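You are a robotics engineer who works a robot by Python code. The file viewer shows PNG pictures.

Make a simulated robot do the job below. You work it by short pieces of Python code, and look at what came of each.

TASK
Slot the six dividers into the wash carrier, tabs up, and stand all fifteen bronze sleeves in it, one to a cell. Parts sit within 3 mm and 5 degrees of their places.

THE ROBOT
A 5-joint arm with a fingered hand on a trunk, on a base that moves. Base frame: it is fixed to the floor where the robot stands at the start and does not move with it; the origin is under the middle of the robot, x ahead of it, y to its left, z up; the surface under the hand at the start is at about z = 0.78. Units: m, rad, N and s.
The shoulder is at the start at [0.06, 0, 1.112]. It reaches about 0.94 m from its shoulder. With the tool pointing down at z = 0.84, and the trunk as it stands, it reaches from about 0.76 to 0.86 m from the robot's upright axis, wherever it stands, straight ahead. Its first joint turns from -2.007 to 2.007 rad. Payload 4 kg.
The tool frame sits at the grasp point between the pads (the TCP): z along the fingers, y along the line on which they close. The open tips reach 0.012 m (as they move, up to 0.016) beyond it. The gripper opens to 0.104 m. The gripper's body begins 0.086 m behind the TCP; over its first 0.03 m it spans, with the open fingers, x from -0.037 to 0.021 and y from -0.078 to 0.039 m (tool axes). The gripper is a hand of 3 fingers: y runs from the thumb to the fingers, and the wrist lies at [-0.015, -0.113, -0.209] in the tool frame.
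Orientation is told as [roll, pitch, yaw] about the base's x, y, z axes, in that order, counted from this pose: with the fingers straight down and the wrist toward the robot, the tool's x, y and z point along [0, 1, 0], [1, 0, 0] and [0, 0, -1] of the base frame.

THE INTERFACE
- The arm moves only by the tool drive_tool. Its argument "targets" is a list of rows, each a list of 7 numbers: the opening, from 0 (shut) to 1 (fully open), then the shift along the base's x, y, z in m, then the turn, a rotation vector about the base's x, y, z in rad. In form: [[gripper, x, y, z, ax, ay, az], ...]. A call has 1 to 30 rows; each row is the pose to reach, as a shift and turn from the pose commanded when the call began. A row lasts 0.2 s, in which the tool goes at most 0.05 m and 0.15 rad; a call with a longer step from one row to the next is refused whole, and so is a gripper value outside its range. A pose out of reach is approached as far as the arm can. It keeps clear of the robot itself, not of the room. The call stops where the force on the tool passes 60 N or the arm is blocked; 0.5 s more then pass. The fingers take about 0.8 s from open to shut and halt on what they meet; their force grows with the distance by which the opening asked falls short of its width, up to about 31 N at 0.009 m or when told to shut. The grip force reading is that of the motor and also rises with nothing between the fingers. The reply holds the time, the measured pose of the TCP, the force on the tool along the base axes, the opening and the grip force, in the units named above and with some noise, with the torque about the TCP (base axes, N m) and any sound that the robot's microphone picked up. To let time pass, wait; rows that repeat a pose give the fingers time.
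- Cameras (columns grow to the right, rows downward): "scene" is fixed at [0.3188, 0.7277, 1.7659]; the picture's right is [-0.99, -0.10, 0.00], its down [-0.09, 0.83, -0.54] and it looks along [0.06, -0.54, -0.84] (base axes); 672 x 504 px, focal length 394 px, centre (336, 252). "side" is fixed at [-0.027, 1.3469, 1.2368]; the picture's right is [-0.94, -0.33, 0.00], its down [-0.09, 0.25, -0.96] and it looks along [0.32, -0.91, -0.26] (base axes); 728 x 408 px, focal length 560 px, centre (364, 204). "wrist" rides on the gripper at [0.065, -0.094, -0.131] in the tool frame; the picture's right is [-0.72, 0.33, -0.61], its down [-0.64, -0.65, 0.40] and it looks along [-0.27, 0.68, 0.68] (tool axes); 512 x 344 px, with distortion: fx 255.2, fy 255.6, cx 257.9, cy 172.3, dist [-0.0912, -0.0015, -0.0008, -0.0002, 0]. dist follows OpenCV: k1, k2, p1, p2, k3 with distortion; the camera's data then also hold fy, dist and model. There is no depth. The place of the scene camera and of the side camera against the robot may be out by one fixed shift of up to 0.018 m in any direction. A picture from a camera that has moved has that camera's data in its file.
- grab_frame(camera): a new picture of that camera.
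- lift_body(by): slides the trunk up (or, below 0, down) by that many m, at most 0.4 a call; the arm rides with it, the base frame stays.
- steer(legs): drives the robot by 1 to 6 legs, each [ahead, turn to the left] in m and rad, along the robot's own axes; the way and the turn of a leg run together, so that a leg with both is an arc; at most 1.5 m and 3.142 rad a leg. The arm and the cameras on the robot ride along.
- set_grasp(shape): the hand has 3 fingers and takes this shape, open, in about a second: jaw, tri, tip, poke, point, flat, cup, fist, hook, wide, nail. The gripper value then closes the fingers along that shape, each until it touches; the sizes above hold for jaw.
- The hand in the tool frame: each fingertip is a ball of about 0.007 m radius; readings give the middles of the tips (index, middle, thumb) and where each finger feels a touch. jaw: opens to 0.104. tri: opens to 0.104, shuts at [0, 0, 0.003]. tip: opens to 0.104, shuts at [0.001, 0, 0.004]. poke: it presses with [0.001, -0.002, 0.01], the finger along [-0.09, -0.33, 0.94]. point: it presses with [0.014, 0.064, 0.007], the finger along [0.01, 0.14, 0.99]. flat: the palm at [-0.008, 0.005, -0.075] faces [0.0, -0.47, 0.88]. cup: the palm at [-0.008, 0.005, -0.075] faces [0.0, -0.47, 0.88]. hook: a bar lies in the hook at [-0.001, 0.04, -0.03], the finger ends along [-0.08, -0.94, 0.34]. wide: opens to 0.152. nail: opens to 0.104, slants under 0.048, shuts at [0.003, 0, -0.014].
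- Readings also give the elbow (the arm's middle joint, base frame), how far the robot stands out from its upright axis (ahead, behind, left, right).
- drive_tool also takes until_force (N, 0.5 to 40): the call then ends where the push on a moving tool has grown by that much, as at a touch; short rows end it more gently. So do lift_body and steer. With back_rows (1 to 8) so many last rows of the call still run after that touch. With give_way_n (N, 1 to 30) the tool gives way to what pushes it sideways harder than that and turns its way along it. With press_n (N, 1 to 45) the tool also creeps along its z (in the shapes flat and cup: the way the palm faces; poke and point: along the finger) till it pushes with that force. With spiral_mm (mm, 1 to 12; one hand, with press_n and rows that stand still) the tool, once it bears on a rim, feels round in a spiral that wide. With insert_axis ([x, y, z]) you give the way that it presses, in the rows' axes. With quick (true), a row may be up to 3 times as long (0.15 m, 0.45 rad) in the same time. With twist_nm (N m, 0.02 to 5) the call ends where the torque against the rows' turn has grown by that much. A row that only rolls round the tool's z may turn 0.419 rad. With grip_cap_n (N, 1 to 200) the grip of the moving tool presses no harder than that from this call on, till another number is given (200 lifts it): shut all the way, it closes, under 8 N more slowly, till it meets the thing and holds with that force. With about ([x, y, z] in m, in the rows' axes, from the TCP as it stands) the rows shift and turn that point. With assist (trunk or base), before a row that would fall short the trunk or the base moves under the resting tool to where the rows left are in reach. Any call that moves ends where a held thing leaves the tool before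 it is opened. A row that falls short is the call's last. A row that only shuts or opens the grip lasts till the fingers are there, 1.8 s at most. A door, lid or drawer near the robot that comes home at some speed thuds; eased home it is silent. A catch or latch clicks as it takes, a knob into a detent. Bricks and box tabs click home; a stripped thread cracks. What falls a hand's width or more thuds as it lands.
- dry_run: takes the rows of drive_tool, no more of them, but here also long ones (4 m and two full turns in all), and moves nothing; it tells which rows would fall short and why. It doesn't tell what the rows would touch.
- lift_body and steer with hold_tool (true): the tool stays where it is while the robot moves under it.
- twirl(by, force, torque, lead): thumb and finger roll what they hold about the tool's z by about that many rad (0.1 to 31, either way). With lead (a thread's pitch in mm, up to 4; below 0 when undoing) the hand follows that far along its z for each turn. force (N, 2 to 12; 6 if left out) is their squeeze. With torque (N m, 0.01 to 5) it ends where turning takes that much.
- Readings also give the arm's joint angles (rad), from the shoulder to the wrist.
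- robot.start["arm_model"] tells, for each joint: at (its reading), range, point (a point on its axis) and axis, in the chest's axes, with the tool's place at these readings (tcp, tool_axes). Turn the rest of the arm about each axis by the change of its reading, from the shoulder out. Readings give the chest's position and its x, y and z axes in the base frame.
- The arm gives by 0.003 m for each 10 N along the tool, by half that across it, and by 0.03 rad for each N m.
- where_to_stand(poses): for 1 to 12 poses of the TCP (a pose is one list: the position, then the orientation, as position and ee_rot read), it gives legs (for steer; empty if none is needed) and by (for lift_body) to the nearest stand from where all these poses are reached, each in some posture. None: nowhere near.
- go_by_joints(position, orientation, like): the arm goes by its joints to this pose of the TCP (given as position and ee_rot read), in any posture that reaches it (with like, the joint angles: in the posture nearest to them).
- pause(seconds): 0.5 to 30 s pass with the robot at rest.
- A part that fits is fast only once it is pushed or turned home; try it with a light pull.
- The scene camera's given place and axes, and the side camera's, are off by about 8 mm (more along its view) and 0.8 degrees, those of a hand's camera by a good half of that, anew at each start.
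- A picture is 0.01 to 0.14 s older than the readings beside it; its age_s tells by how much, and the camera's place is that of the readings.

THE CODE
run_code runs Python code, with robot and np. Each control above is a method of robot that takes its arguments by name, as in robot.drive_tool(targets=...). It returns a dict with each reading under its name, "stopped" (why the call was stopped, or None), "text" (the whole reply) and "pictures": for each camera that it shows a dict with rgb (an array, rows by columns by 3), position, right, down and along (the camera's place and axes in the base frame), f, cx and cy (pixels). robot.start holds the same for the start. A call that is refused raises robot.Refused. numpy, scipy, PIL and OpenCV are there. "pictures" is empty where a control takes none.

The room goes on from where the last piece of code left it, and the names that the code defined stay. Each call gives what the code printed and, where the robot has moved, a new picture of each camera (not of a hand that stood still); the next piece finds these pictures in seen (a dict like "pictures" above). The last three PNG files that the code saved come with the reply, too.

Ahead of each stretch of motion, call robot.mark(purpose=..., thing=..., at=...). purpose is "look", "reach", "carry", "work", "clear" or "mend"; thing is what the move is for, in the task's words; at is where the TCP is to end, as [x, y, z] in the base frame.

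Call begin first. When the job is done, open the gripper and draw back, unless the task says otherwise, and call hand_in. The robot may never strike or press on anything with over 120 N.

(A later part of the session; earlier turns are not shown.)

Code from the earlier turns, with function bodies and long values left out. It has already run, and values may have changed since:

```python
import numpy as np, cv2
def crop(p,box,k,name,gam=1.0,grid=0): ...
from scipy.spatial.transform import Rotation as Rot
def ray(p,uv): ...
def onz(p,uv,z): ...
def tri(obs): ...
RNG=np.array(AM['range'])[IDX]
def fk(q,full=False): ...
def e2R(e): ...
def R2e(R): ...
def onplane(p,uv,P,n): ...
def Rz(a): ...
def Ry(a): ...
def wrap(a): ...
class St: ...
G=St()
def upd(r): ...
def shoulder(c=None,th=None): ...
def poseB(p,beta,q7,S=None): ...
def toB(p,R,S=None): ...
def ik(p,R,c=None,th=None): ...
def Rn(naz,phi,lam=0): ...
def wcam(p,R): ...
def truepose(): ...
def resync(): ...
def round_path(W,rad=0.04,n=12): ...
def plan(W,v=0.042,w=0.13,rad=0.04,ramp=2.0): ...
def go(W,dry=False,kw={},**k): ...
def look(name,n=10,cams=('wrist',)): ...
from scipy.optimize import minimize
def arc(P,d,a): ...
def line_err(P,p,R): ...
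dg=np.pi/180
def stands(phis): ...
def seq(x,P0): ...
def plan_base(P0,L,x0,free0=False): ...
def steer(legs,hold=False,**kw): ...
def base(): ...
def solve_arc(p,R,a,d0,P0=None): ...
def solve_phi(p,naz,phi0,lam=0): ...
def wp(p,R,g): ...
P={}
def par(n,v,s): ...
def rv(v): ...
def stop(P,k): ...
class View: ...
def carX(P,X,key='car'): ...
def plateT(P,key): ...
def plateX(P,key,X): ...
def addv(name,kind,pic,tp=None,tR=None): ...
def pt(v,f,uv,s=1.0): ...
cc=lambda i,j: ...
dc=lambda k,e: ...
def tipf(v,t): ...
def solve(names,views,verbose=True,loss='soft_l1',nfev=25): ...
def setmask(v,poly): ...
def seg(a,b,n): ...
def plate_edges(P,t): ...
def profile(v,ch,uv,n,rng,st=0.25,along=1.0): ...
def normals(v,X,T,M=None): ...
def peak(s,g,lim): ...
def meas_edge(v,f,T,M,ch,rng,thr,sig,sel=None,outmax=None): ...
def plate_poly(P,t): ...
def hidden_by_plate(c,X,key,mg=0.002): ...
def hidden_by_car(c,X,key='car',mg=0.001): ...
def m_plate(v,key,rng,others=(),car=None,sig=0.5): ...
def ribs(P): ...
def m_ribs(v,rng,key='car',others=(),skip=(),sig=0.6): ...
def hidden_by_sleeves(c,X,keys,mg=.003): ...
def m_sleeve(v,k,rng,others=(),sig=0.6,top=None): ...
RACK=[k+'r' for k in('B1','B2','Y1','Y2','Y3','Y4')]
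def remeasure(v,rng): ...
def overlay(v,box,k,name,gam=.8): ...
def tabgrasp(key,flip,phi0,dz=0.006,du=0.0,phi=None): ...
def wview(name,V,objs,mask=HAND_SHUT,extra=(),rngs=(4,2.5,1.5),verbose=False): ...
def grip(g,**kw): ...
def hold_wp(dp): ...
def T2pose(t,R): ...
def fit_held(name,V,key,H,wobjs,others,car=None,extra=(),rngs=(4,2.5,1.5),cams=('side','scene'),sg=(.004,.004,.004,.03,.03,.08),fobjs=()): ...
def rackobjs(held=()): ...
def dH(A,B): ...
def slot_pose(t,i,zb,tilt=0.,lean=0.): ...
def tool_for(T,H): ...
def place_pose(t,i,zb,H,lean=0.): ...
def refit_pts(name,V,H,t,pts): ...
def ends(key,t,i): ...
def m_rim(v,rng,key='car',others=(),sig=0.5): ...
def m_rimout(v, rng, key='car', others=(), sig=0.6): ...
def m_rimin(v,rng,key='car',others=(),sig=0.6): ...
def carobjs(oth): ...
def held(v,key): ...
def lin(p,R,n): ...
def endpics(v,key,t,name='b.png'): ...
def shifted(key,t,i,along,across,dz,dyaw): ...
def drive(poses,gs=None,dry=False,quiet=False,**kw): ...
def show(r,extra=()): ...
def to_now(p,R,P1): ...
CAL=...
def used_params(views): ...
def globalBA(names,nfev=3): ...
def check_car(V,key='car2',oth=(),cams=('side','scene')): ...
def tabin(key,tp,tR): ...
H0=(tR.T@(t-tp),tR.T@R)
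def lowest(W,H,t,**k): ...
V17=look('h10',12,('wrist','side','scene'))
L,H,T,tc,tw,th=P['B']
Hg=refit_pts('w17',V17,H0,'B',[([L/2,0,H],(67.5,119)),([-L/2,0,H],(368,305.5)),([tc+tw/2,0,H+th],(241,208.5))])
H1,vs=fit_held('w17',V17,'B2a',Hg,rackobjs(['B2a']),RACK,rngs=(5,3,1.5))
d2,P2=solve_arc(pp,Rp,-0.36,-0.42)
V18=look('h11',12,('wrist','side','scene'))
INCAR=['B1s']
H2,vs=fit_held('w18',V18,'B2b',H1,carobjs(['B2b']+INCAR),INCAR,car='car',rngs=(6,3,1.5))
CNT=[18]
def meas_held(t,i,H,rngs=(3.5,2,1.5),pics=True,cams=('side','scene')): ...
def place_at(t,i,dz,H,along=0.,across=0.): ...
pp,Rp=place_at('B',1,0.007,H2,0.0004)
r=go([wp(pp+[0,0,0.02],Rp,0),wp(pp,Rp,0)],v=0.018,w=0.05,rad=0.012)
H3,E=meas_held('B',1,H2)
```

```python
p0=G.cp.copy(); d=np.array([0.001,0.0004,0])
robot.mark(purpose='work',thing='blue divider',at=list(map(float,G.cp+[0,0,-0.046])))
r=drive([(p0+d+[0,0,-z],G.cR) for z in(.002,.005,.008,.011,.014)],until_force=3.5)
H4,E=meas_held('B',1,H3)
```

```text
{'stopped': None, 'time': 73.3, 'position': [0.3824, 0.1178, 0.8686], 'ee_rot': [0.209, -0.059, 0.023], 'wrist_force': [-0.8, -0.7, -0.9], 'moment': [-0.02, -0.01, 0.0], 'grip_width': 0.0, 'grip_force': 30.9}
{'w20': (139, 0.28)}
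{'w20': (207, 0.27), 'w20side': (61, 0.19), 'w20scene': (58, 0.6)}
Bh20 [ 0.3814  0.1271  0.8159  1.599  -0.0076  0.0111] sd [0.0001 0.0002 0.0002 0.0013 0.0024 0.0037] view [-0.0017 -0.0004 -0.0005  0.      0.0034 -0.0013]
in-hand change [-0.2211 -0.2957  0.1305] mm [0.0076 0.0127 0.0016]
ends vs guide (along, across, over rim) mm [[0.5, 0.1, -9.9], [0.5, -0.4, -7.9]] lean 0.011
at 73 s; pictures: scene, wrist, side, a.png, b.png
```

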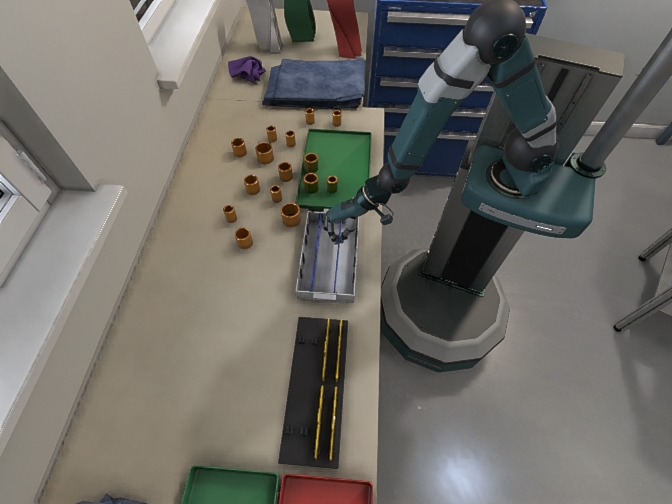

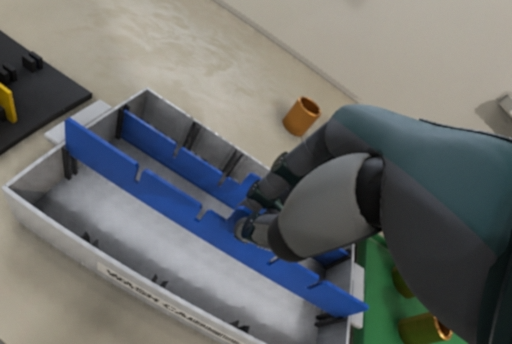

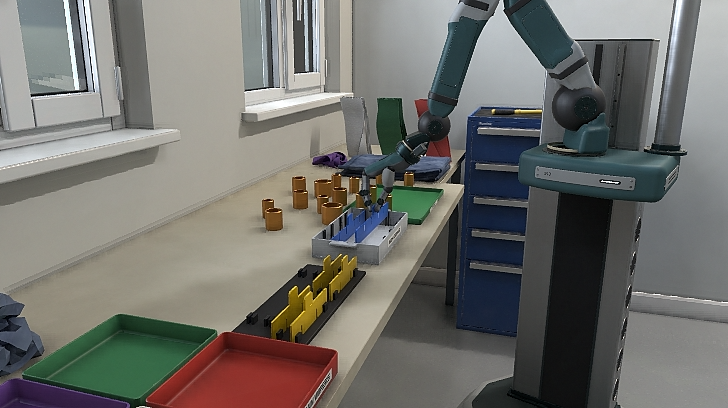

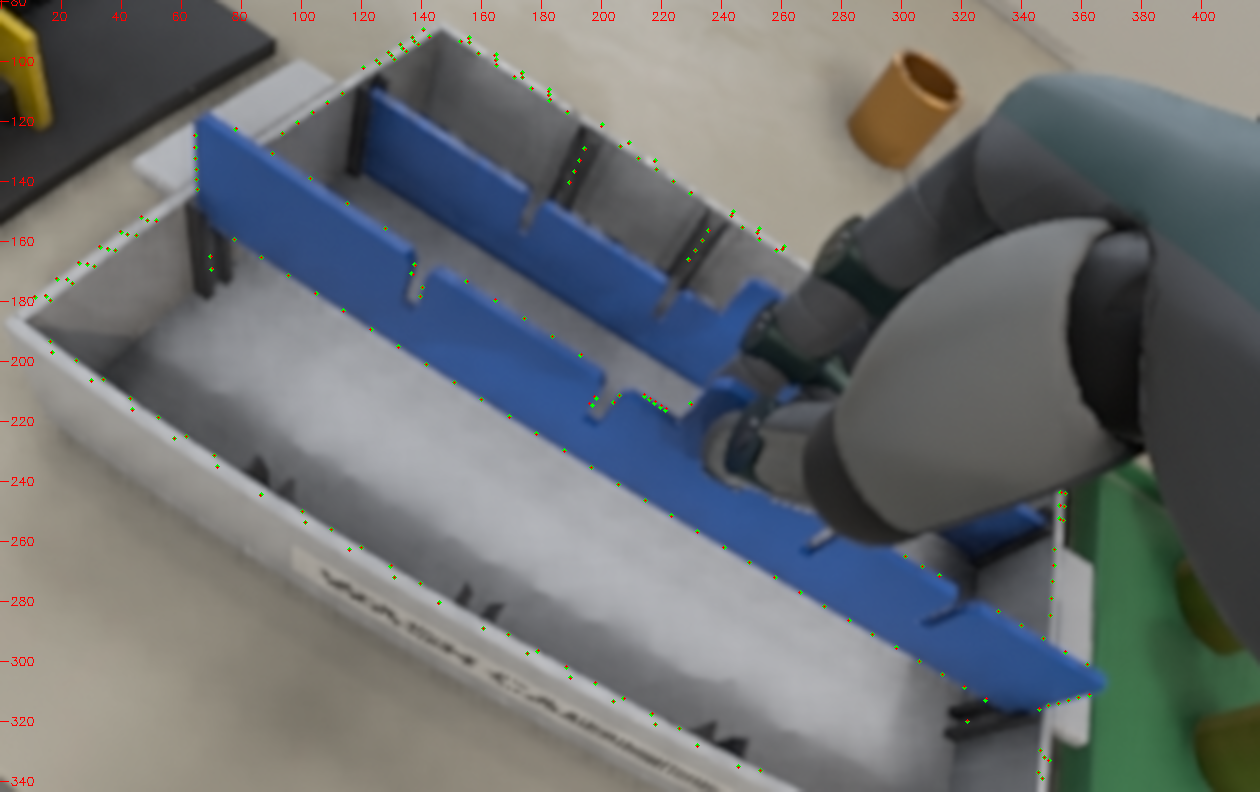

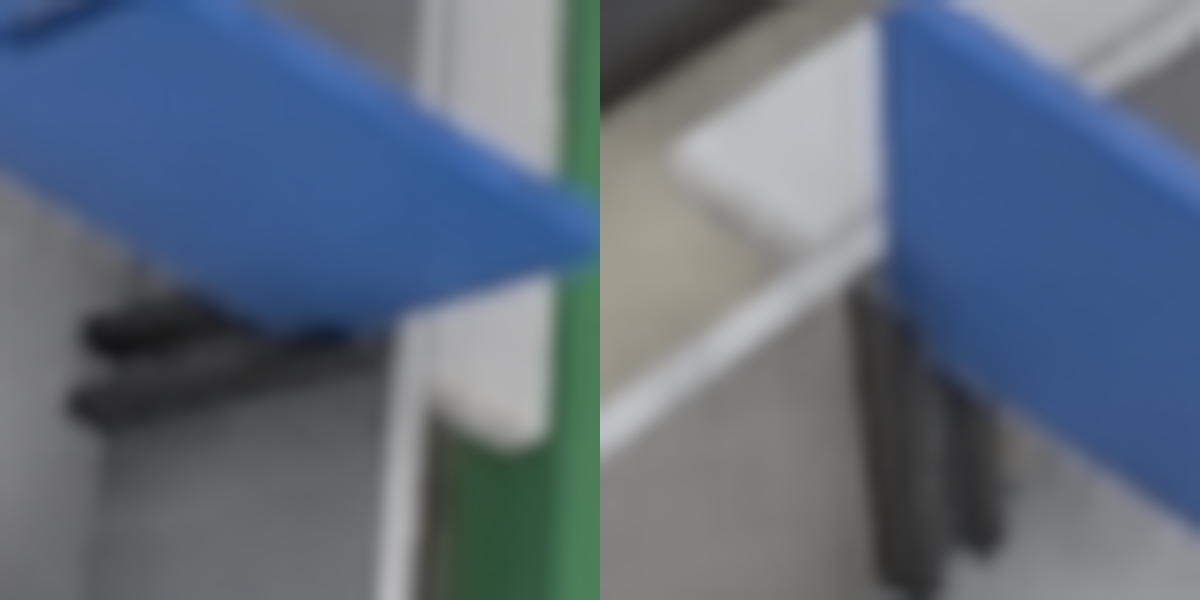

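```python
p0=G.cp.copy(); d=np.array([-0.0004,-0.0003,0])
r=drive([(p0+d+[0,0,-z],G.cR) for z in(.004,.009,.014,.019,.024,.028,.031,.034,.036)],until_force=6)
print(p0-G.cp)
V=look('s2',10,('wrist','side','scene'))
crop(V['wrist'],(0,60,420,344),3,'a.png',gam=.8); crop(V['side'],(300,180,420,275),9,'b.png')
```

```text
{'stopped': 'stopped in row 9: the force on the tool changed by as much as was aske', 'time': 75.6, 'position': [0.3822, 0.1167, 0.8384], 'ee_rot': [0.207, -0.062, 0.023], 'wrist_force': [-1.8, 0.0, 1.9], 'moment': [0.0, 0.01, 0.01], 'grip_width': 0.0, 'grip_force': 30.4}
[-0.0002  0.0006  0.031 ]
at 76 s; pictures: scene, wrist, side, a.png, b.png
```

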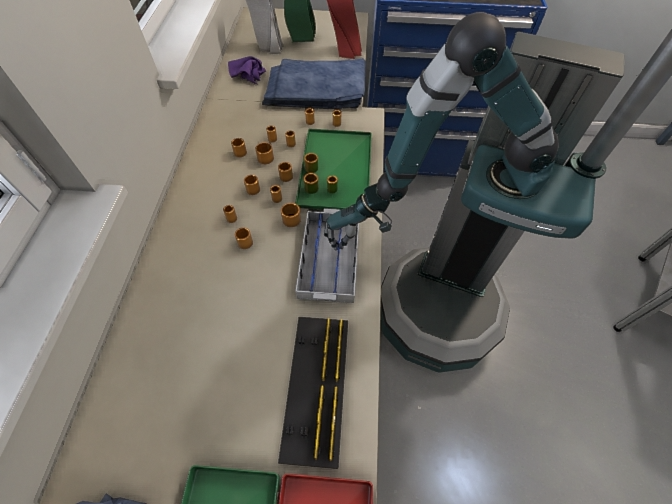

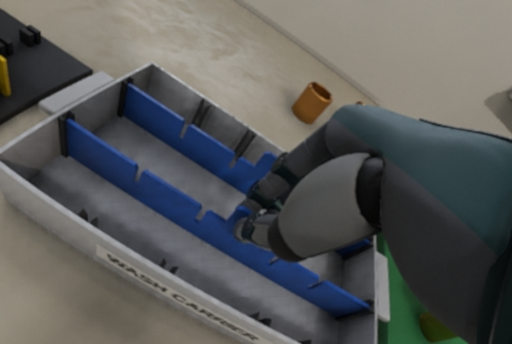

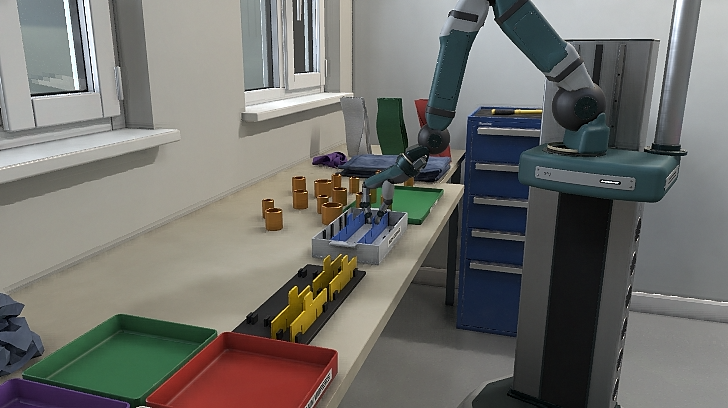

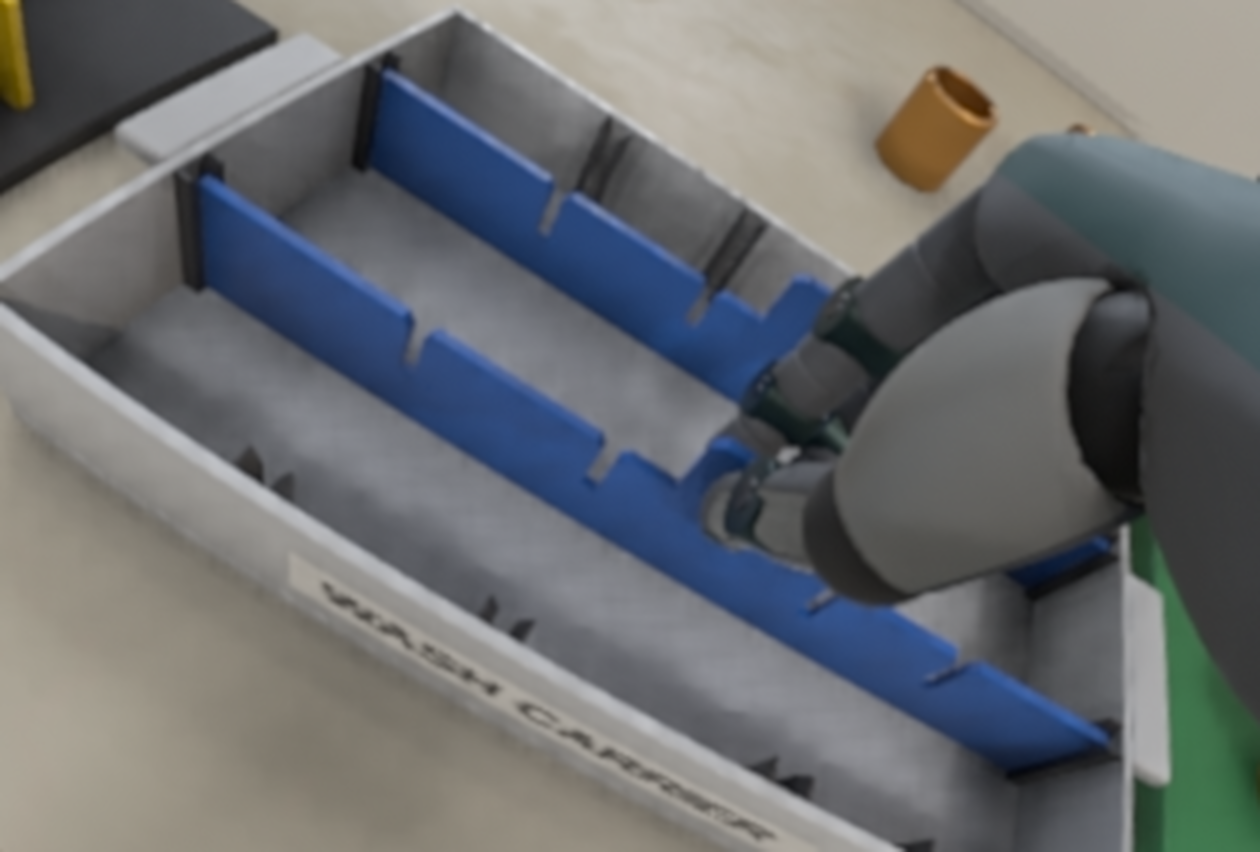

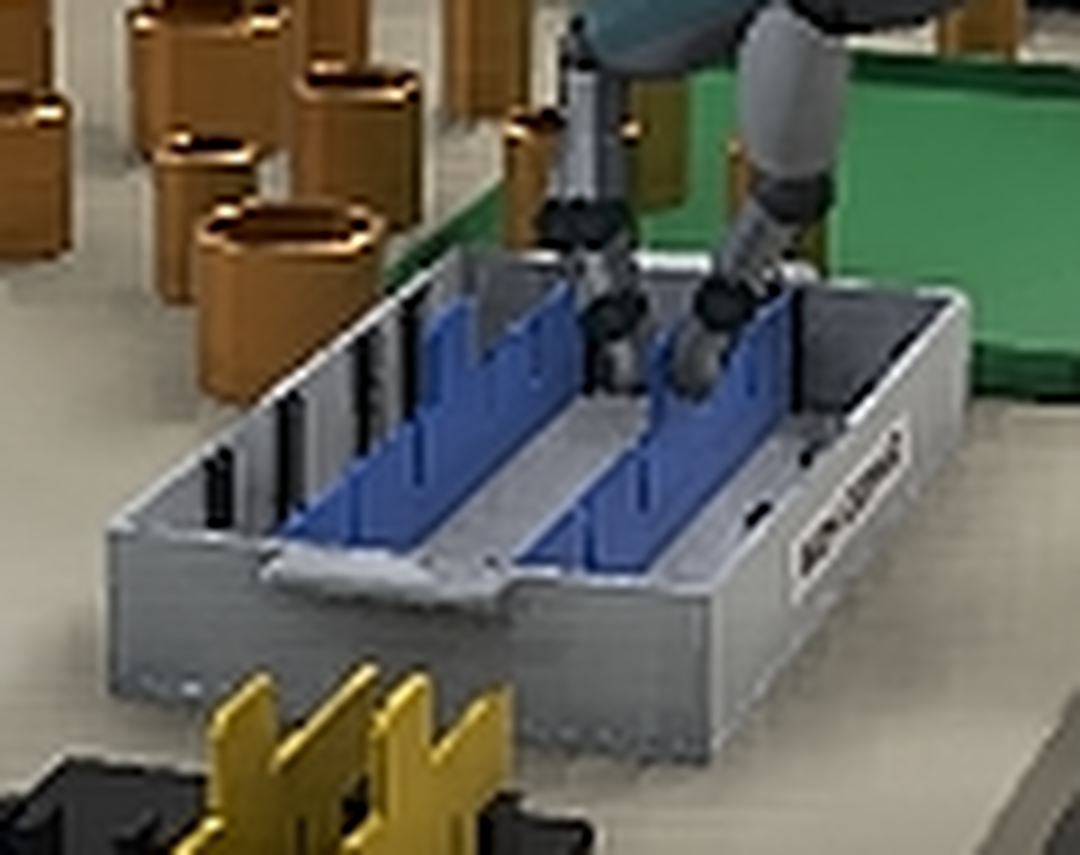

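```python
def route(P0,p,R,rr,j1=(-1.0,1.76),nlegs=1,th=None,xmax=0.005,verbose=True):
    best=None; rng_=np.random.default_rng(0)
    def ends_(x):
        Q=P0; o=[]
        for d,a in x.reshape(-1,2): o+= [arc(Q,d*f,a*f) for f in(.33,.66,1)]; Q=o[-1]
        return o
    cost=lambda x:np.sum(np.sqrt(x[0::2]**2+(.3*x[1::2])**2+1e-4))+(0 if th is None else 1.0*(ends_(x)[-1][2]-th)**2)
    def iq(x):
        E=ends_(x); e,r_,j=line_err(E[-1],p,R); return [r_-rr[0],rr[1]-r_,j1[1]-j,j-j1[0]]+[max(xmax,P0[0])-q[0] for q in E]+[q[0]+0.3 for q in E]
    for k in range(30):
        x0=rng_.normal(size=2*nlegs)*np.tile([.35,.8],nlegs)
        s=minimize(cost,x0,constraints=[{'type':'eq','fun':lambda x:line_err(ends_(x)[-1],p,R)[0]*10},{'type':'ineq','fun':iq}],method='SLSQP',options={'maxiter':80})
        if s.success and min(iq(s.x))>-1e-4 and (best is None or s.fun<best.fun): best=s
    if best is None: print('no route'); return None,None
    Pe=ends_(best.x)[-1]
    if verbose: print('legs',best.x.reshape(-1,2).round(3).tolist(),'->',Pe[:2],round(Pe[2]/dg,1),np.array(line_err(Pe,p,R)),'cost',round(best.fun,3))
    return best.x.reshape(-1,2),Pe
par('B2s',T2pose(*slot_pose('B',1,0.785)),[.001,.001,.003,.005,.01,.03]); P['B1s'][2]=0.785; INCAR=['B1s','B2s']
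FY=25*dg
def yplan(key,flip,slot,P0,n1=1,th=None):
    pg,Rg,_=tabgrasp(key,flip,0,dz=0.005,du=0.001,phi=FY); t,R=plateT(P,key); H0=(Rg.T@(t-pg),Rg.T@R)
    l1,P1=route(P0,pg,Rg,(0.45,0.63) if flip else (0.31,0.45),nlegs=n1,th=th)
    if l1 is None: return
    pp,Rp=tool_for(slot_pose('Y',slot,0.835),H0); l2,P2=route(P1,pp,Rp,(0.4,0.62))
    return pg,Rg,l1,P1,l2,P2
o=yplan('Y2r',0,0,base(),1); o=yplan('Y2r',0,0,base(),2,th=125*dg)
if o and o[5] is not None:
    for key,fl,sl in(('Y1r',1,1),('Y4r',0,2),('Y3r',1,3)):
        print(key); o=yplan(key,fl,sl,o[5])
        if o is None or o[5] is None: break
```

```text
legs [[0.148, 0.185]] -> [-0.0424  0.0586] 84.4 [-0.      0.3611  0.9322] cost 0.159
no route
legs [[0.047, 0.365], [0.064, 0.399]] -> [-0.0834  0.0203] 117.6 [-0.      0.4481  1.5106] cost 0.272
no route
at 76 s; pictures: none, as the robot has not moved
```

```python
def yplan(key,flip,slot,P0,n1=1,th=None):
    pg,Rg,_=tabgrasp(key,flip,0,dz=0.005,du=0.001,phi=FY); t,R=plateT(P,key); H0=(Rg.T@(t-pg),Rg.T@R)
    l1,P1=route(P0,pg,Rg,(0.45,0.63) if flip else (0.31,0.45),nlegs=n1,th=th,j1=(-1,1.85))
    if l1 is None: l1,P1=route(P0,pg,Rg,(0.45,0.63) if flip else (0.31,0.45),nlegs=2,th=th)
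    pp,Rp=tool_for(slot_pose('Y',slot,0.835),H0); l2,P2=route(P1,pp,Rp,(0.4,0.62),j1=(-1,1.82))
    if l2 is None: l2,P2=route(P1,pp,Rp,(0.4,0.62),nlegs=2,j1=(-1,1.82))
    return pg,Rg,l1,P1,l2,P2
Pc=base(); YP={}
for key,fl,sl in(('Y2r',0,0),('Y1r',1,1),('Y4r',0,2),('Y3r',1,3)):
    print(key); o=yplan(key,fl,sl,Pc); YP[key]=o; Pc=o[5]
```

```text
Y2r
legs [[0.148, 0.185]] -> [-0.0424  0.0586] 84.4 [-0.      0.3611  0.9322] cost 0.159
no route
legs [[0.348, 0.207], [0.156, -0.889]] -> [0.005  0.5483] 45.4 [-0.      0.5109  1.82  ] cost 0.663
Y1r
legs [[-0.46, 1.305]] -> [-0.0491  0.1235] 120.1 [-0.      0.63    1.5545] cost 0.604
no route
legs [[0.298, -0.79], [0.188, -0.505]] -> [0.005  0.5729] 45.9 [-0.      0.5013  1.82  ] cost 0.622
Y4r
legs [[-0.42, 0.853]] -> [-0.1321  0.1888] 94.8 [0.     0.4344 1.1147] cost 0.492
no route
legs [[0.35, -0.512], [0.138, -0.349]] -> [0.005  0.6428] 45.5 [-0.     0.503  1.82 ] cost 0.556
Y3r
legs [[-0.378, 1.43]] -> [-0.0164  0.2967] 127.4 [0.    0.63  1.683] cost 0.572
no route
legs [[0.345, -1.103], [0.095, -0.334]] -> [0.005  0.6998] 45.1 [-0.      0.5049  1.82  ] cost 0.616
at 76 s; pictures: none, as the robot has not moved
```

```python
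def release_and_go(key,o,thing_old,g=0.11,open_g=0.14):
    pg,Rg,l1,P1=o[:4]
    ph,Rh=to_now(pg+[0,0,0.055],Rg,P1); print('prepos',ph)
    robot.mark(purpose='clear',thing=thing_old,at=list(map(float,G.cp+[0,0,0.06])))
    r=grip(open_g)
    w0_=hold_wp([0,0,0.06]); wend=wp(ph,Rh,g); mid=(np.array(w0_)+wend)/2; mid[2]=0.915
    W=[w0_,mid,wend]; Pz,_=plan(W,w=0.145,rad=0.02); Q=np.array([ik(p,R)[0] for p,R in Pz]); print(len(Pz),Q.min(0),Q.max(0))
    assert (Q>RNG[:,0]).all() and (Q<RNG[:,1]).all()
    robot.mark(purpose='reach',thing='yellow divider',at=list(map(float,pg+[0,0,0.055])))
    r=go(W,w=0.145,rad=0.02)
    assert not r['stopped']
    r=steer(l1)
    return look('r'+key,12,('wrist','side','scene'))
def newname(): CNT[0]+=1; return 'w%d'%CNT[0]
V=release_and_go('Y2r',YP['Y2r'],'blue divider')
v=wview(newname(),V,rackobjs(),rngs=(6,3,1.5)); print(P['v'+v.name],v.tool(P)[0],R2e(v.tool(P)[1]))
overlay(v,(0,80,420,344),3,'a.png'); crop(V['side'],(300,190,420,275),9,'b.png')
```

```text
prepos [0.4127 0.1802 0.8938]
{'stopped': None, 'time': 76.6, 'position': [0.3825, 0.1167, 0.838], 'ee_rot': [0.208, -0.061, 0.021], 'wrist_force': [-1.6, 0.8, -0.2], 'moment': [0.0, 0.04, -0.01], 'grip_width': 0.0149, 'grip_force': 0.0, 'fingertips': [[0.0067, 0.0138, 0.0038], [-0.0106, 0.0148, 0.0042], [-0.001, -0.0149, 0.003]]}
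{'mean force': [-0.56, -0.05, 0.9]}
5 [ 0.9324  0.3887  2.2645 -0.497   0.3067] [ 1.0205  0.5294  2.3891 -0.3391  0.6592]
{'stopped': None, 'time': 78.5, 'position': [0.4107, 0.1812, 0.8958], 'ee_rot': [0.442, 0.002, -0.156], 'wrist_force': [0.1, 1.1, 0.6], 'moment': [0.0, -0.02, -0.01], 'grip_width': 0.0125, 'grip_force': 0.1}
{'stopped': None, 'time': 80.3, 'position': [0.3793, 0.4093, 0.8961], 'ee_rot': [0.442, 0.004, 0.031], 'wrist_force': [-0.4, -1.0, 0.1], 'moment': [0.01, 0.01, 0.02], 'grip_width': 0.0125, 'grip_force': 0.0, 'robot x, y, heading': [-0.0451, 0.0536, 1.474], 'chest position': [-0.0427, 0.0545, 1.1119], 'joint angles': [0.929, 0.492, 0.0, 2.267, 0.0, -0.379, 0.667]}
planned [-0.0422  0.0587  1.4738] got [-0.0427  0.0545  1.1119] 1.475655006555714
{'w21': (154, 0.25)}
[ 0.0009 -0.0005 -0.0004 -0.0002  0.0004 -0.0006] [0.3813 0.4081 0.895 ] [0.4404 0.0015 0.033 ]
at 80 s; pictures: scene, wrist, side, a.png, b.png
```

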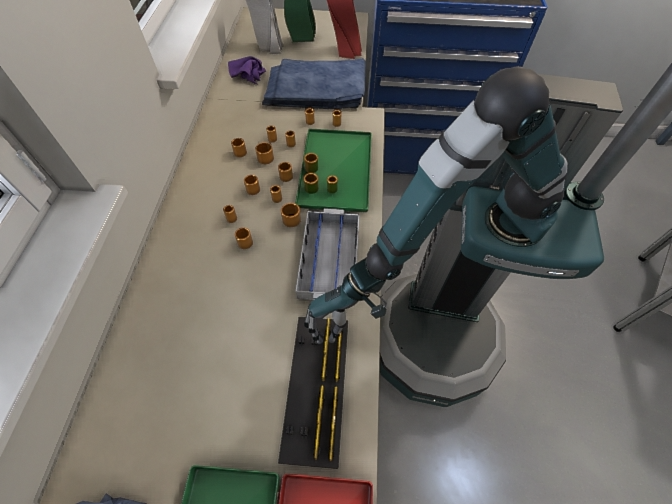

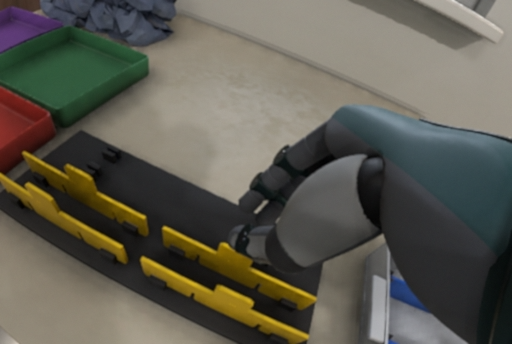

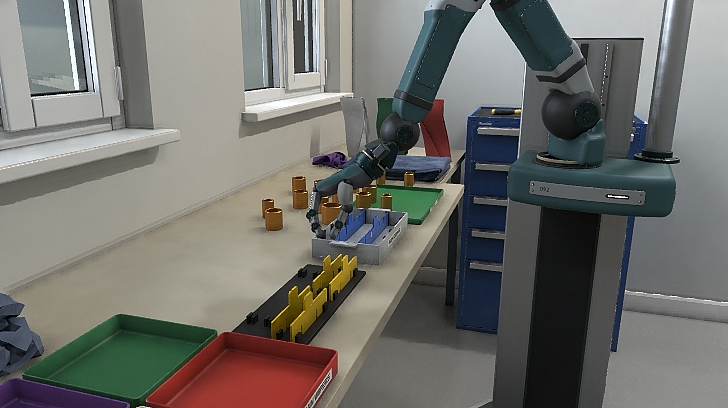

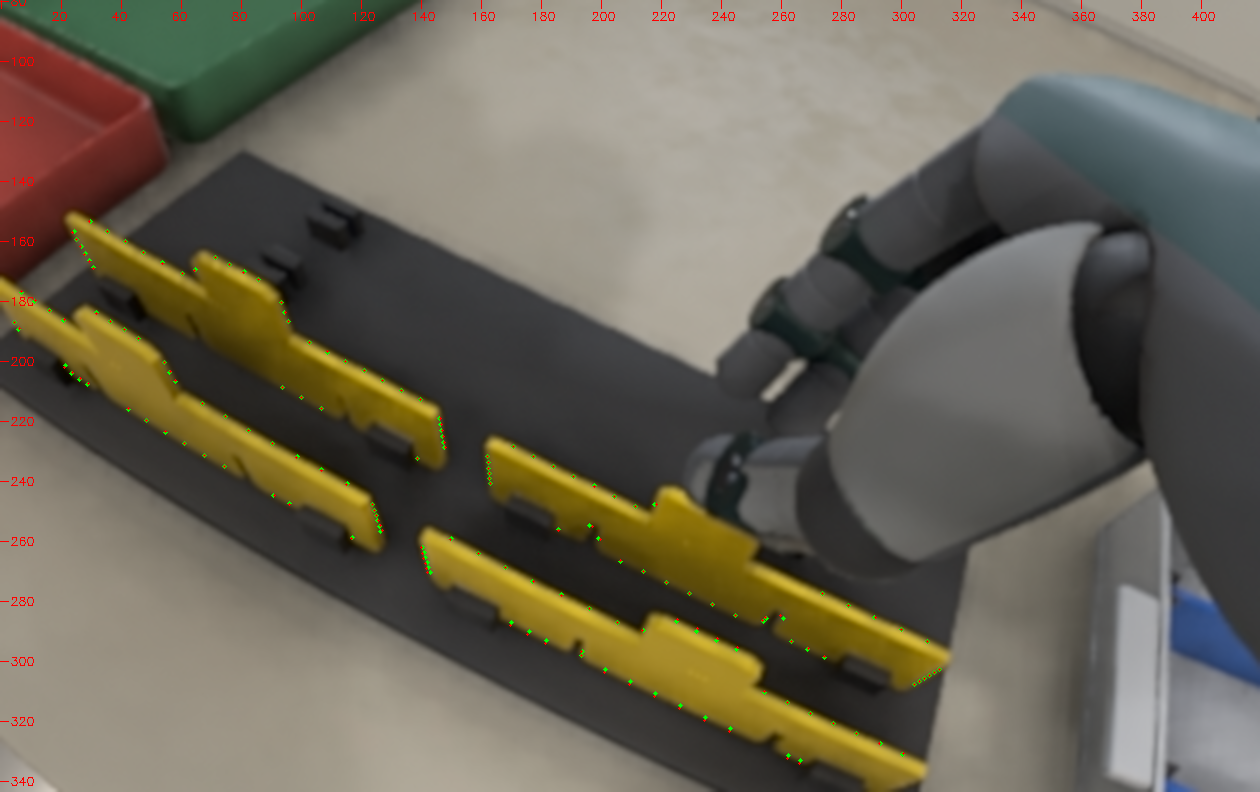

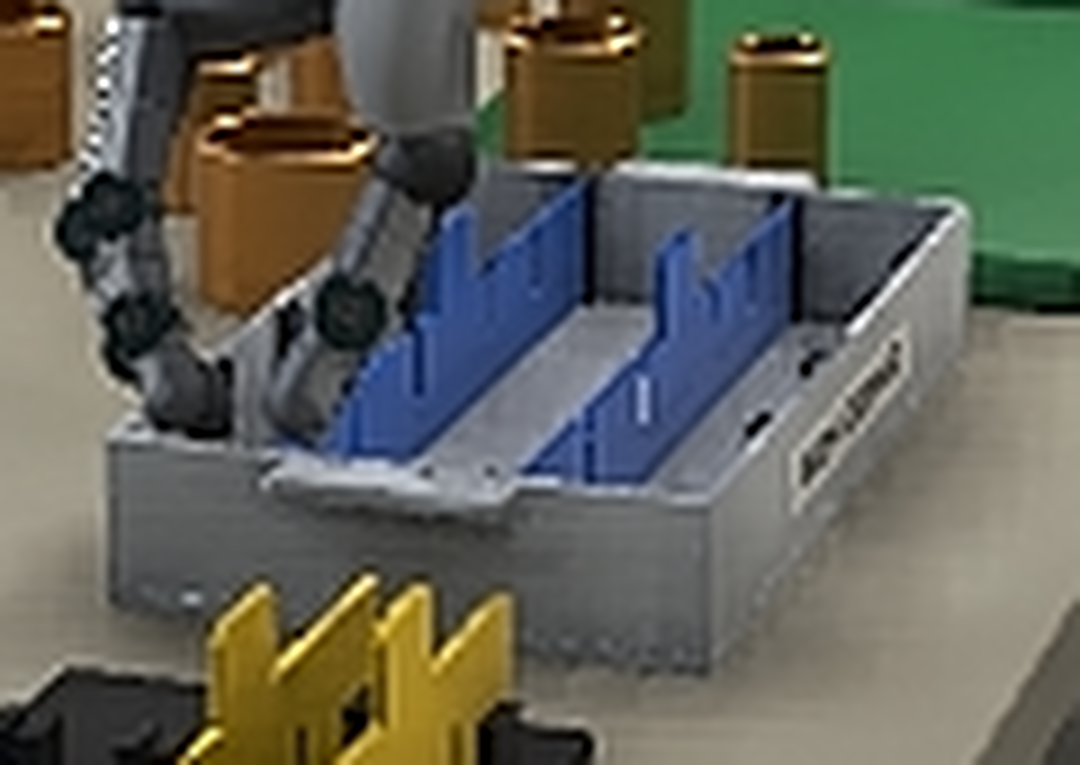

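```python
CAL+=[v.name,'w16','w18','w19']
def descend_on(key,flip,v,g=0.11):
    G.cp,G.cR=v.tool(P)
    pg,Rg,phi=tabgrasp(key,flip,FY,dz=0.0055,du=0.001); print(pg,phi/dg,ik(pg,Rg)[0])
    robot.mark(purpose='reach',thing='yellow divider',at=list(map(float,pg)))
    r=go([wp(pg+[0,0,.03],Rg,g),wp(pg,Rg,g)],v=0.02,rad=0.015,kw=dict(until_force=6))
    V=look('g'+key,10); v=wview(newname(),V,rackobjs()); tp,tR=v.tool(P); print(P['v'+v.name],tp,R2e(tR)); tabin(key,tp,tR)
    G.cp,G.cR=tp,tR; t,R=plateT(P,key); return (tR.T@(t-tp),tR.T@R)
H0=descend_on('Y2r',0,v)
```

```text
[0.3833 0.4099 0.8383] 25.384857375207424 [ 0.928   0.6676  2.225  -0.5158  0.6677]
{'stopped': None, 'time': 83.0, 'position': [0.3837, 0.4108, 0.8388], 'ee_rot': [0.442, 0.006, 0.031], 'wrist_force': [-0.6, 0.0, 0.2], 'moment': [0.0, -0.07, -0.01], 'grip_width': 0.0125, 'grip_force': 0.0}
{'w22': (129, 0.27)}
[ 0.0004  0.0011  0.0004 -0.0004  0.0004  0.0009] [0.3837 0.4103 0.8387] [0.4393 0.0018 0.0333]
tab top corners in tool [[-12.7, -1.5, -11.6], [14.0, -1.4, 1.0]] [[0.0057, 0.0125, 0.0038], [-0.0103, 0.0126, 0.0035], [-0.0001, -0.0132, 0.003]]
at 83 s; pictures: scene, wrist, side
```

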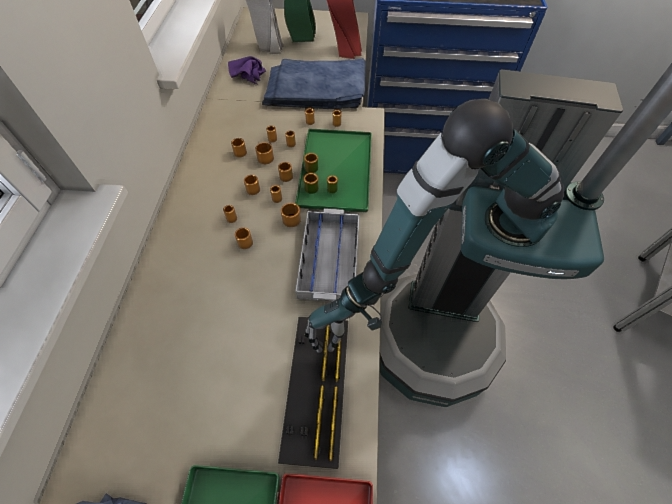

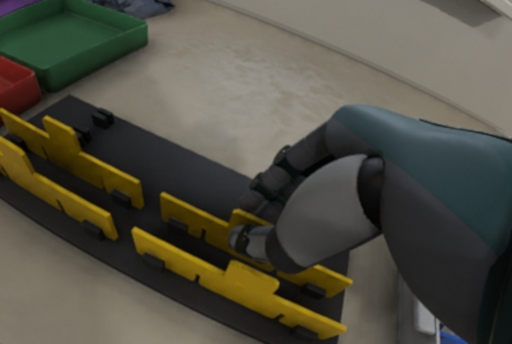

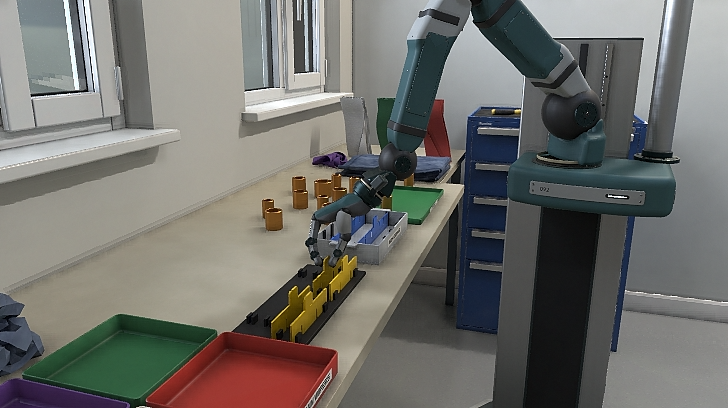

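```python
def pinch_lift(key,H0,dz=0.085):
    r=grip(0.0,grip_cap_n=31); RACK.remove(key)
    robot.mark(purpose='carry',thing='yellow divider',at=list(map(float,G.cp+[0,0,dz])))
    r=drive([(G.cp+[0,0,z],G.cR) for z in (0.005,0.014,0.032,0.058,dz-0.008,dz)]); print(r['fingertips'])
def meas_air(H0,t='Y',rngs=(7,4,2,1.5)):
    V=look('air',12,('wrist','side','scene')); n=newname(); key=t+'a'+n
    H1,vs=fit_held(n,V,key,H0,rackobjs([key])+carobjs([key]+INCAR),RACK+INCAR,rngs=rngs); dH(H0,H1); G.cp,G.cR=vs[0].tool(P); G.vs=vs; G.V=V
    overlay(vs[0],(60,100,420,344),3,'a.png'); return H1
pinch_lift('Y2r',H0); H1=meas_air(H0)
```

```text
{'stopped': None, 'time': 84.3, 'position': [0.384, 0.4106, 0.839], 'ee_rot': [0.442, 0.004, 0.031], 'wrist_force': [0.0, 0.1, 0.2], 'moment': [0.0, -0.05, -0.04], 'grip_width': 0.0003, 'grip_force': 30.8, 'fingertips': [[0.0059, 0.0043, 0.0041], [-0.0086, 0.0057, 0.0034], [0.0016, -0.0073, 0.0019]]}
{'mean force': [0.31, 0.24, 0.26], 'touch': [[0.0056, 0.0005, 0.0039], [-0.0081, 0.0006, 0.0026], [0.0008, -0.002, 0.0026]]}
{'stopped': None, 'time': 85.9, 'position': [0.3812, 0.4095, 0.9247], 'ee_rot': [0.438, 0.001, 0.033], 'wrist_force': [-0.8, -0.7, -1.1], 'moment': [0.03, 0.0, 0.0], 'grip_width': 0.0001, 'grip_force': 31.0}
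[[0.0069, 0.004, 0.0041], [-0.0063, 0.0051, 0.0029], [0.0016, -0.0073, 0.0019]]
{'w23': (140, 0.26)}
{'w23': (190, 0.27), 'w23side': (46, 0.17), 'w23scene': (38, 0.45)}
Yaw23 [ 0.3789  0.4019  0.8727  1.6455 -0.011   0.052 ] sd [0.0001 0.0002 0.0002 0.0019 0.0038 0.0042] view [ 0.0003  0.0002  0.      0.0005 -0.0007  0.0003]
in-hand change [ 1.4318 -2.0796 -1.2041] mm [ 0.0688  0.0076 -0.0175]
at 86 s; pictures: scene, wrist, side, a.png
```

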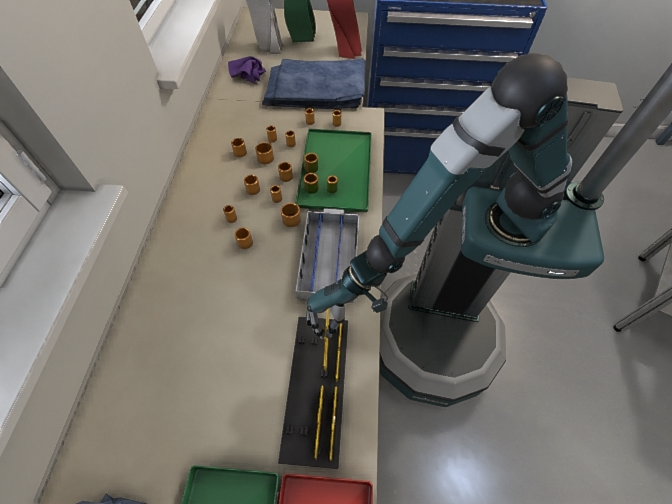

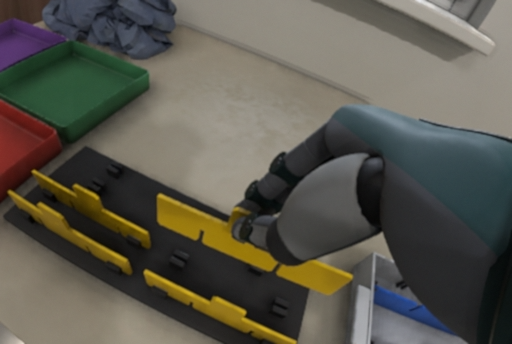

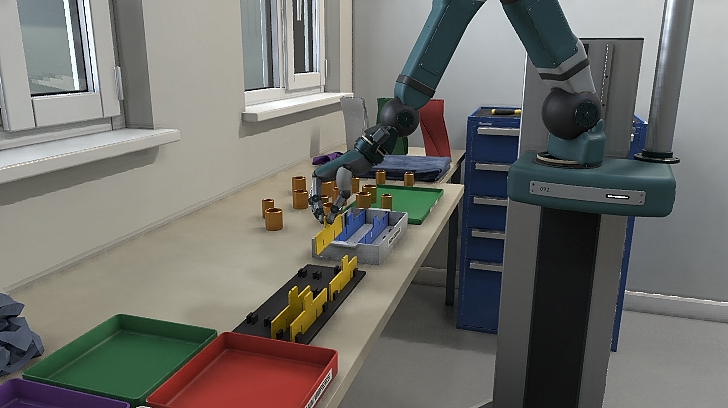

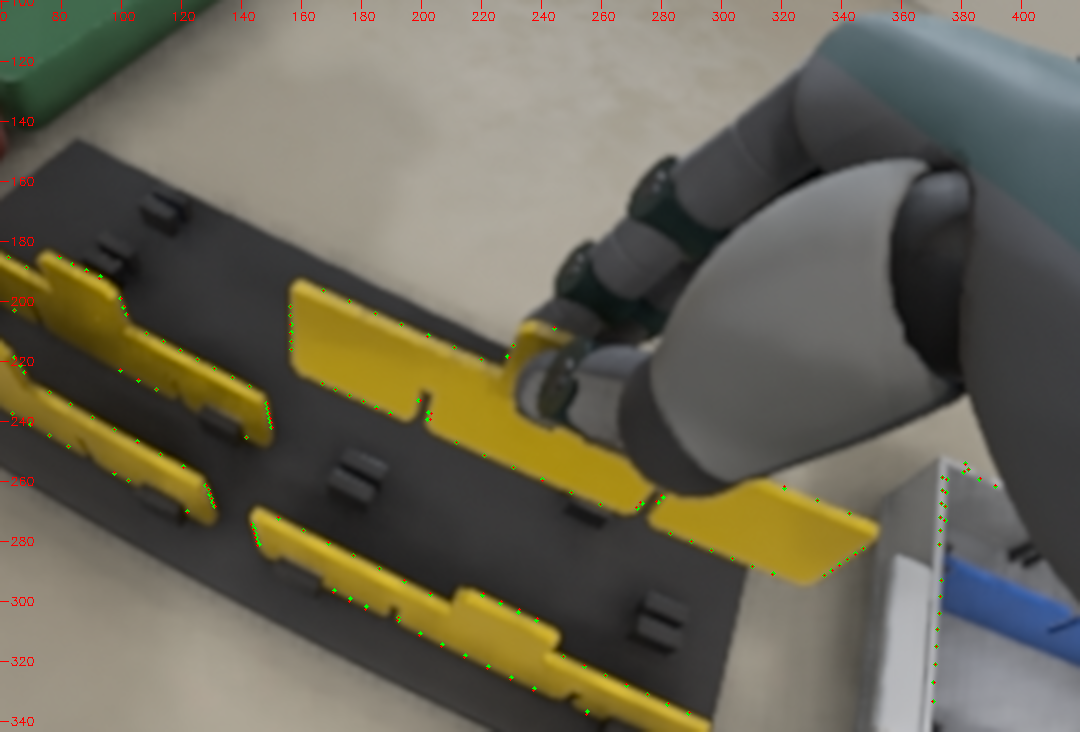

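```python
def drive_to_slot(slot,H,**kw):
    pp,Rp=tool_for(slot_pose('Y',slot,0.83),H); print(pp,R2e(Rp))
    l2,P2=route(base(),pp,Rp,(0.4,0.62),j1=(-1,1.82),xmax=0.015)
    if l2 is None: l2,P2=route(base(),pp,Rp,(0.4,0.62),nlegs=2,j1=(-1,1.8),xmax=0.012)
    robot.mark(purpose='carry',thing='yellow divider',at=list(map(float,pp)))
    r=steer(l2,**kw); print(r['fingertips'])
drive_to_slot(0,H1)
H2=meas_air(H1)
pp,Rp=tool_for(slot_pose('Y',0,0.83),H2); print(line_err(base(),pp,Rp),place_pose('Y',0,0.83,H2)[2],ik(pp,Rp))
```

```text
[0.4161 0.0435 0.8802] [ 0.4325 -0.0501 -1.5828]
no route
legs [[0.419, 0.228], [0.182, -1.003]] -> [0.012  0.6352] 40.2 [0.     0.5686 1.8   ] cost 0.776
{'stopped': None, 'time': 91.2, 'position': [0.5639, 0.5802, 0.9249], 'ee_rot': [0.444, 0.005, -0.772], 'wrist_force': [-0.4, 0.9, 0.5], 'moment': [0.04, 0.01, -0.05], 'grip_width': 0.0001, 'grip_force': 31.7, 'robot x, y, heading': [0.0172, 0.6377, 0.68], 'chest position': [0.015, 0.6366, 1.112], 'joint angles': [0.929, 0.412, 0.0, 2.265, 0.0, -0.298, 0.674]}
planned [0.012  0.6352 0.7008] got [0.015  0.6366 1.112 ] 0.6773491702067423
[[0.0053, 0.004, 0.0038], [-0.0101, 0.004, 0.0035], [0.0016, -0.0073, 0.0019]]
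{}
{'w24': (50, 0.18), 'w24side': (49, 0.36), 'w24scene': (22, 0.55)}
Yaw24 [0.5576 0.5788 0.8734 0.8032 0.0011 0.0818] sd [0.0003 0.0003 0.0002 0.003  0.0034 0.005 ] view [ 0.0011  0.001   0.0017 -0.0003  0.0003  0.0004]
in-hand change [-1.6551 -1.1569  0.6167] mm [ 0.0087 -0.0165  0.0471]
(np.float64(0.031243311103965055), np.float64(0.5628285477649659), np.float64(1.792772092573287)) 0.04660068797934348 (array([ 1.7928,  0.9218,  1.466 , -0.0804,  0.5824]), np.float64(0.5657673268945758), np.float64(0.04114623276877))
at 91 s; pictures: scene, wrist, side, a.png
```

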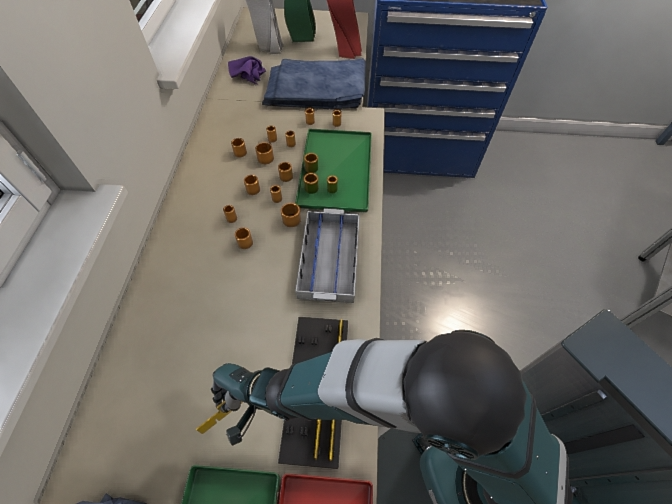

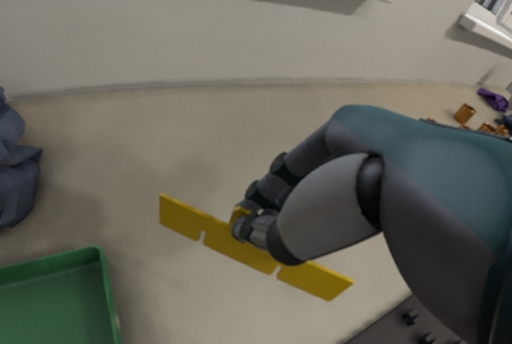

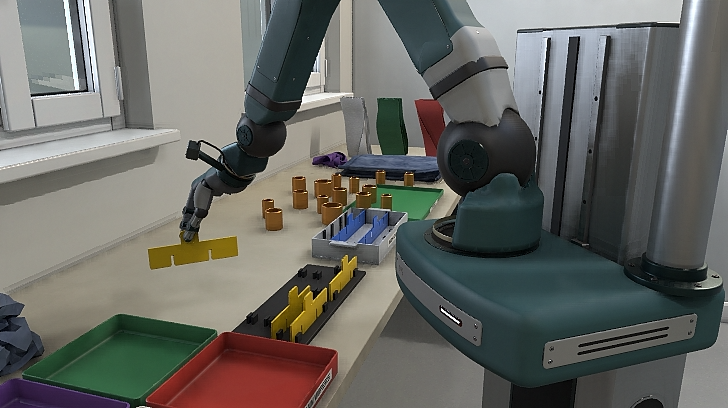

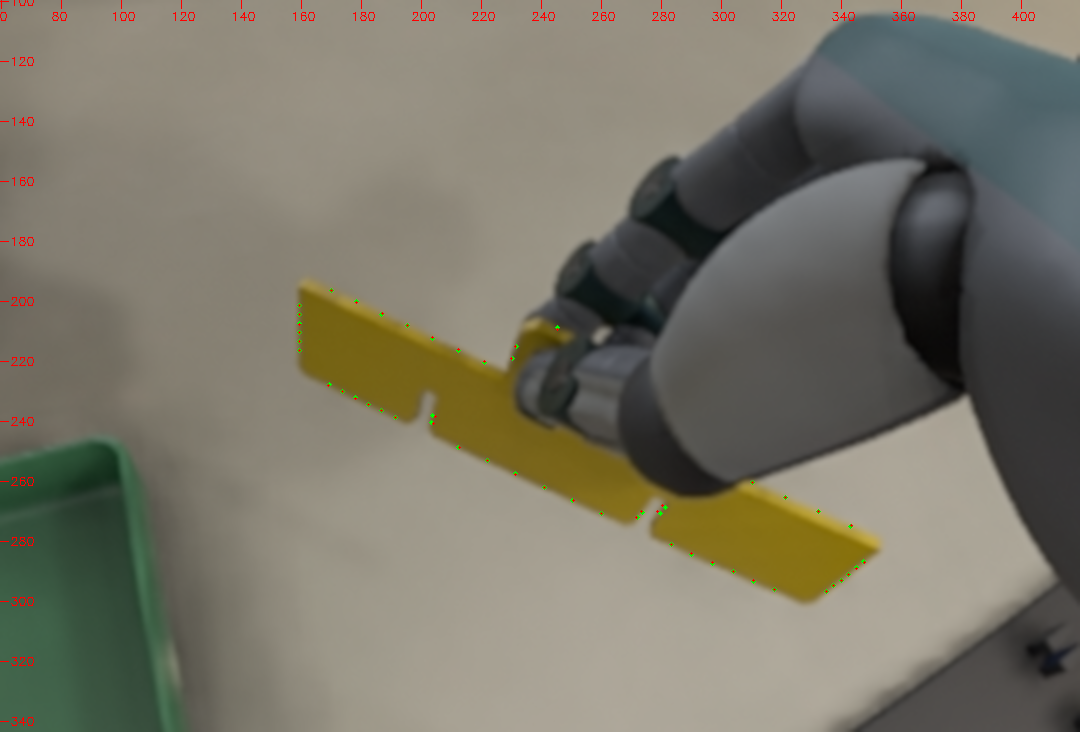

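```python
def swing_to_slot(slot,H,zb=0.862):
    pp,Rp=tool_for(slot_pose('Y',slot,zb),H)
    if abs(line_err(base(),pp,Rp)[0])>0.008:
        d,P2=solve_arc(pp,Rp,0,0); ph,Rh=to_now(pp,Rp,P2)
    else: ph,Rh,_=place_pose('Y',slot,zb,H)
    W=[wp(ph,Rh,0)]; Pz,_=plan(W,v=0.04,w=0.1,ramp=3); L=P['Y'][0]; C=np.array([[-L/2,0,0],[L/2,0,0]])@H[1].T+H[0]
    low=min((p+C@R.T)[:,2].min() for p,R in Pz); print('lowest',low); assert low>0.853
    robot.mark(purpose='carry',thing='yellow divider',at=list(map(float,ph)))
    return go(W,v=0.04,w=0.1,ramp=3)
r=swing_to_slot(0,H2); print(r['fingertips'])
H3,E=meas_held('Y',0,H2,rngs=(6,3,1.5))
pp,Rp=tool_for(slot_pose('Y',0,0.83),H3); print(line_err(base(),pp,Rp),place_pose('Y',0,0.83,H3)[2])
```

```text
arc -0.0317 0 -> [-0.0097  0.6167] 38.8 err,r,J1 [0.     0.5567 1.7372] mid x 0.003
lowest 0.861999570227761
{'stopped': None, 'time': 95.0, 'position': [0.4396, 0.0619, 0.9122], 'ee_rot': [0.445, -0.074, -1.547], 'wrist_force': [-0.3, 0.5, -0.7], 'moment': [0.04, -0.01, 0.0], 'grip_width': 0.0001, 'grip_force': 30.6}
[[0.0053, 0.004, 0.0038], [-0.0108, 0.0053, 0.0029], [0.0016, -0.0073, 0.0019]]
{'w25': (79, 0.28)}
{'w25': (110, 0.35), 'w25side': (28, 0.68), 'w25scene': (27, 0.5)}
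Yh25 [ 0.4331  0.0631  0.8615  0.0469 -0.0044  0.033 ] sd [0.0002 0.0003 0.0004 0.0035 0.005  0.0063] view [-0.0007  0.0013 -0.0002 -0.0003  0.0003 -0.0006]
in-hand change [ 1.0474 -1.301  -0.7412] mm [ 0.0364  0.0086 -0.0027]
ends vs guide (along, across, over rim) mm [[24.7, 16.7, 36.3], [24.7, 19.3, 37.0]] lean 0.033
(np.float64(0.004084855019567901), np.float64(0.5574473153183364), np.float64(1.7818044648629092)) 0.006438418901253535
at 95 s; pictures: scene, wrist, side, a.png, b.png
```

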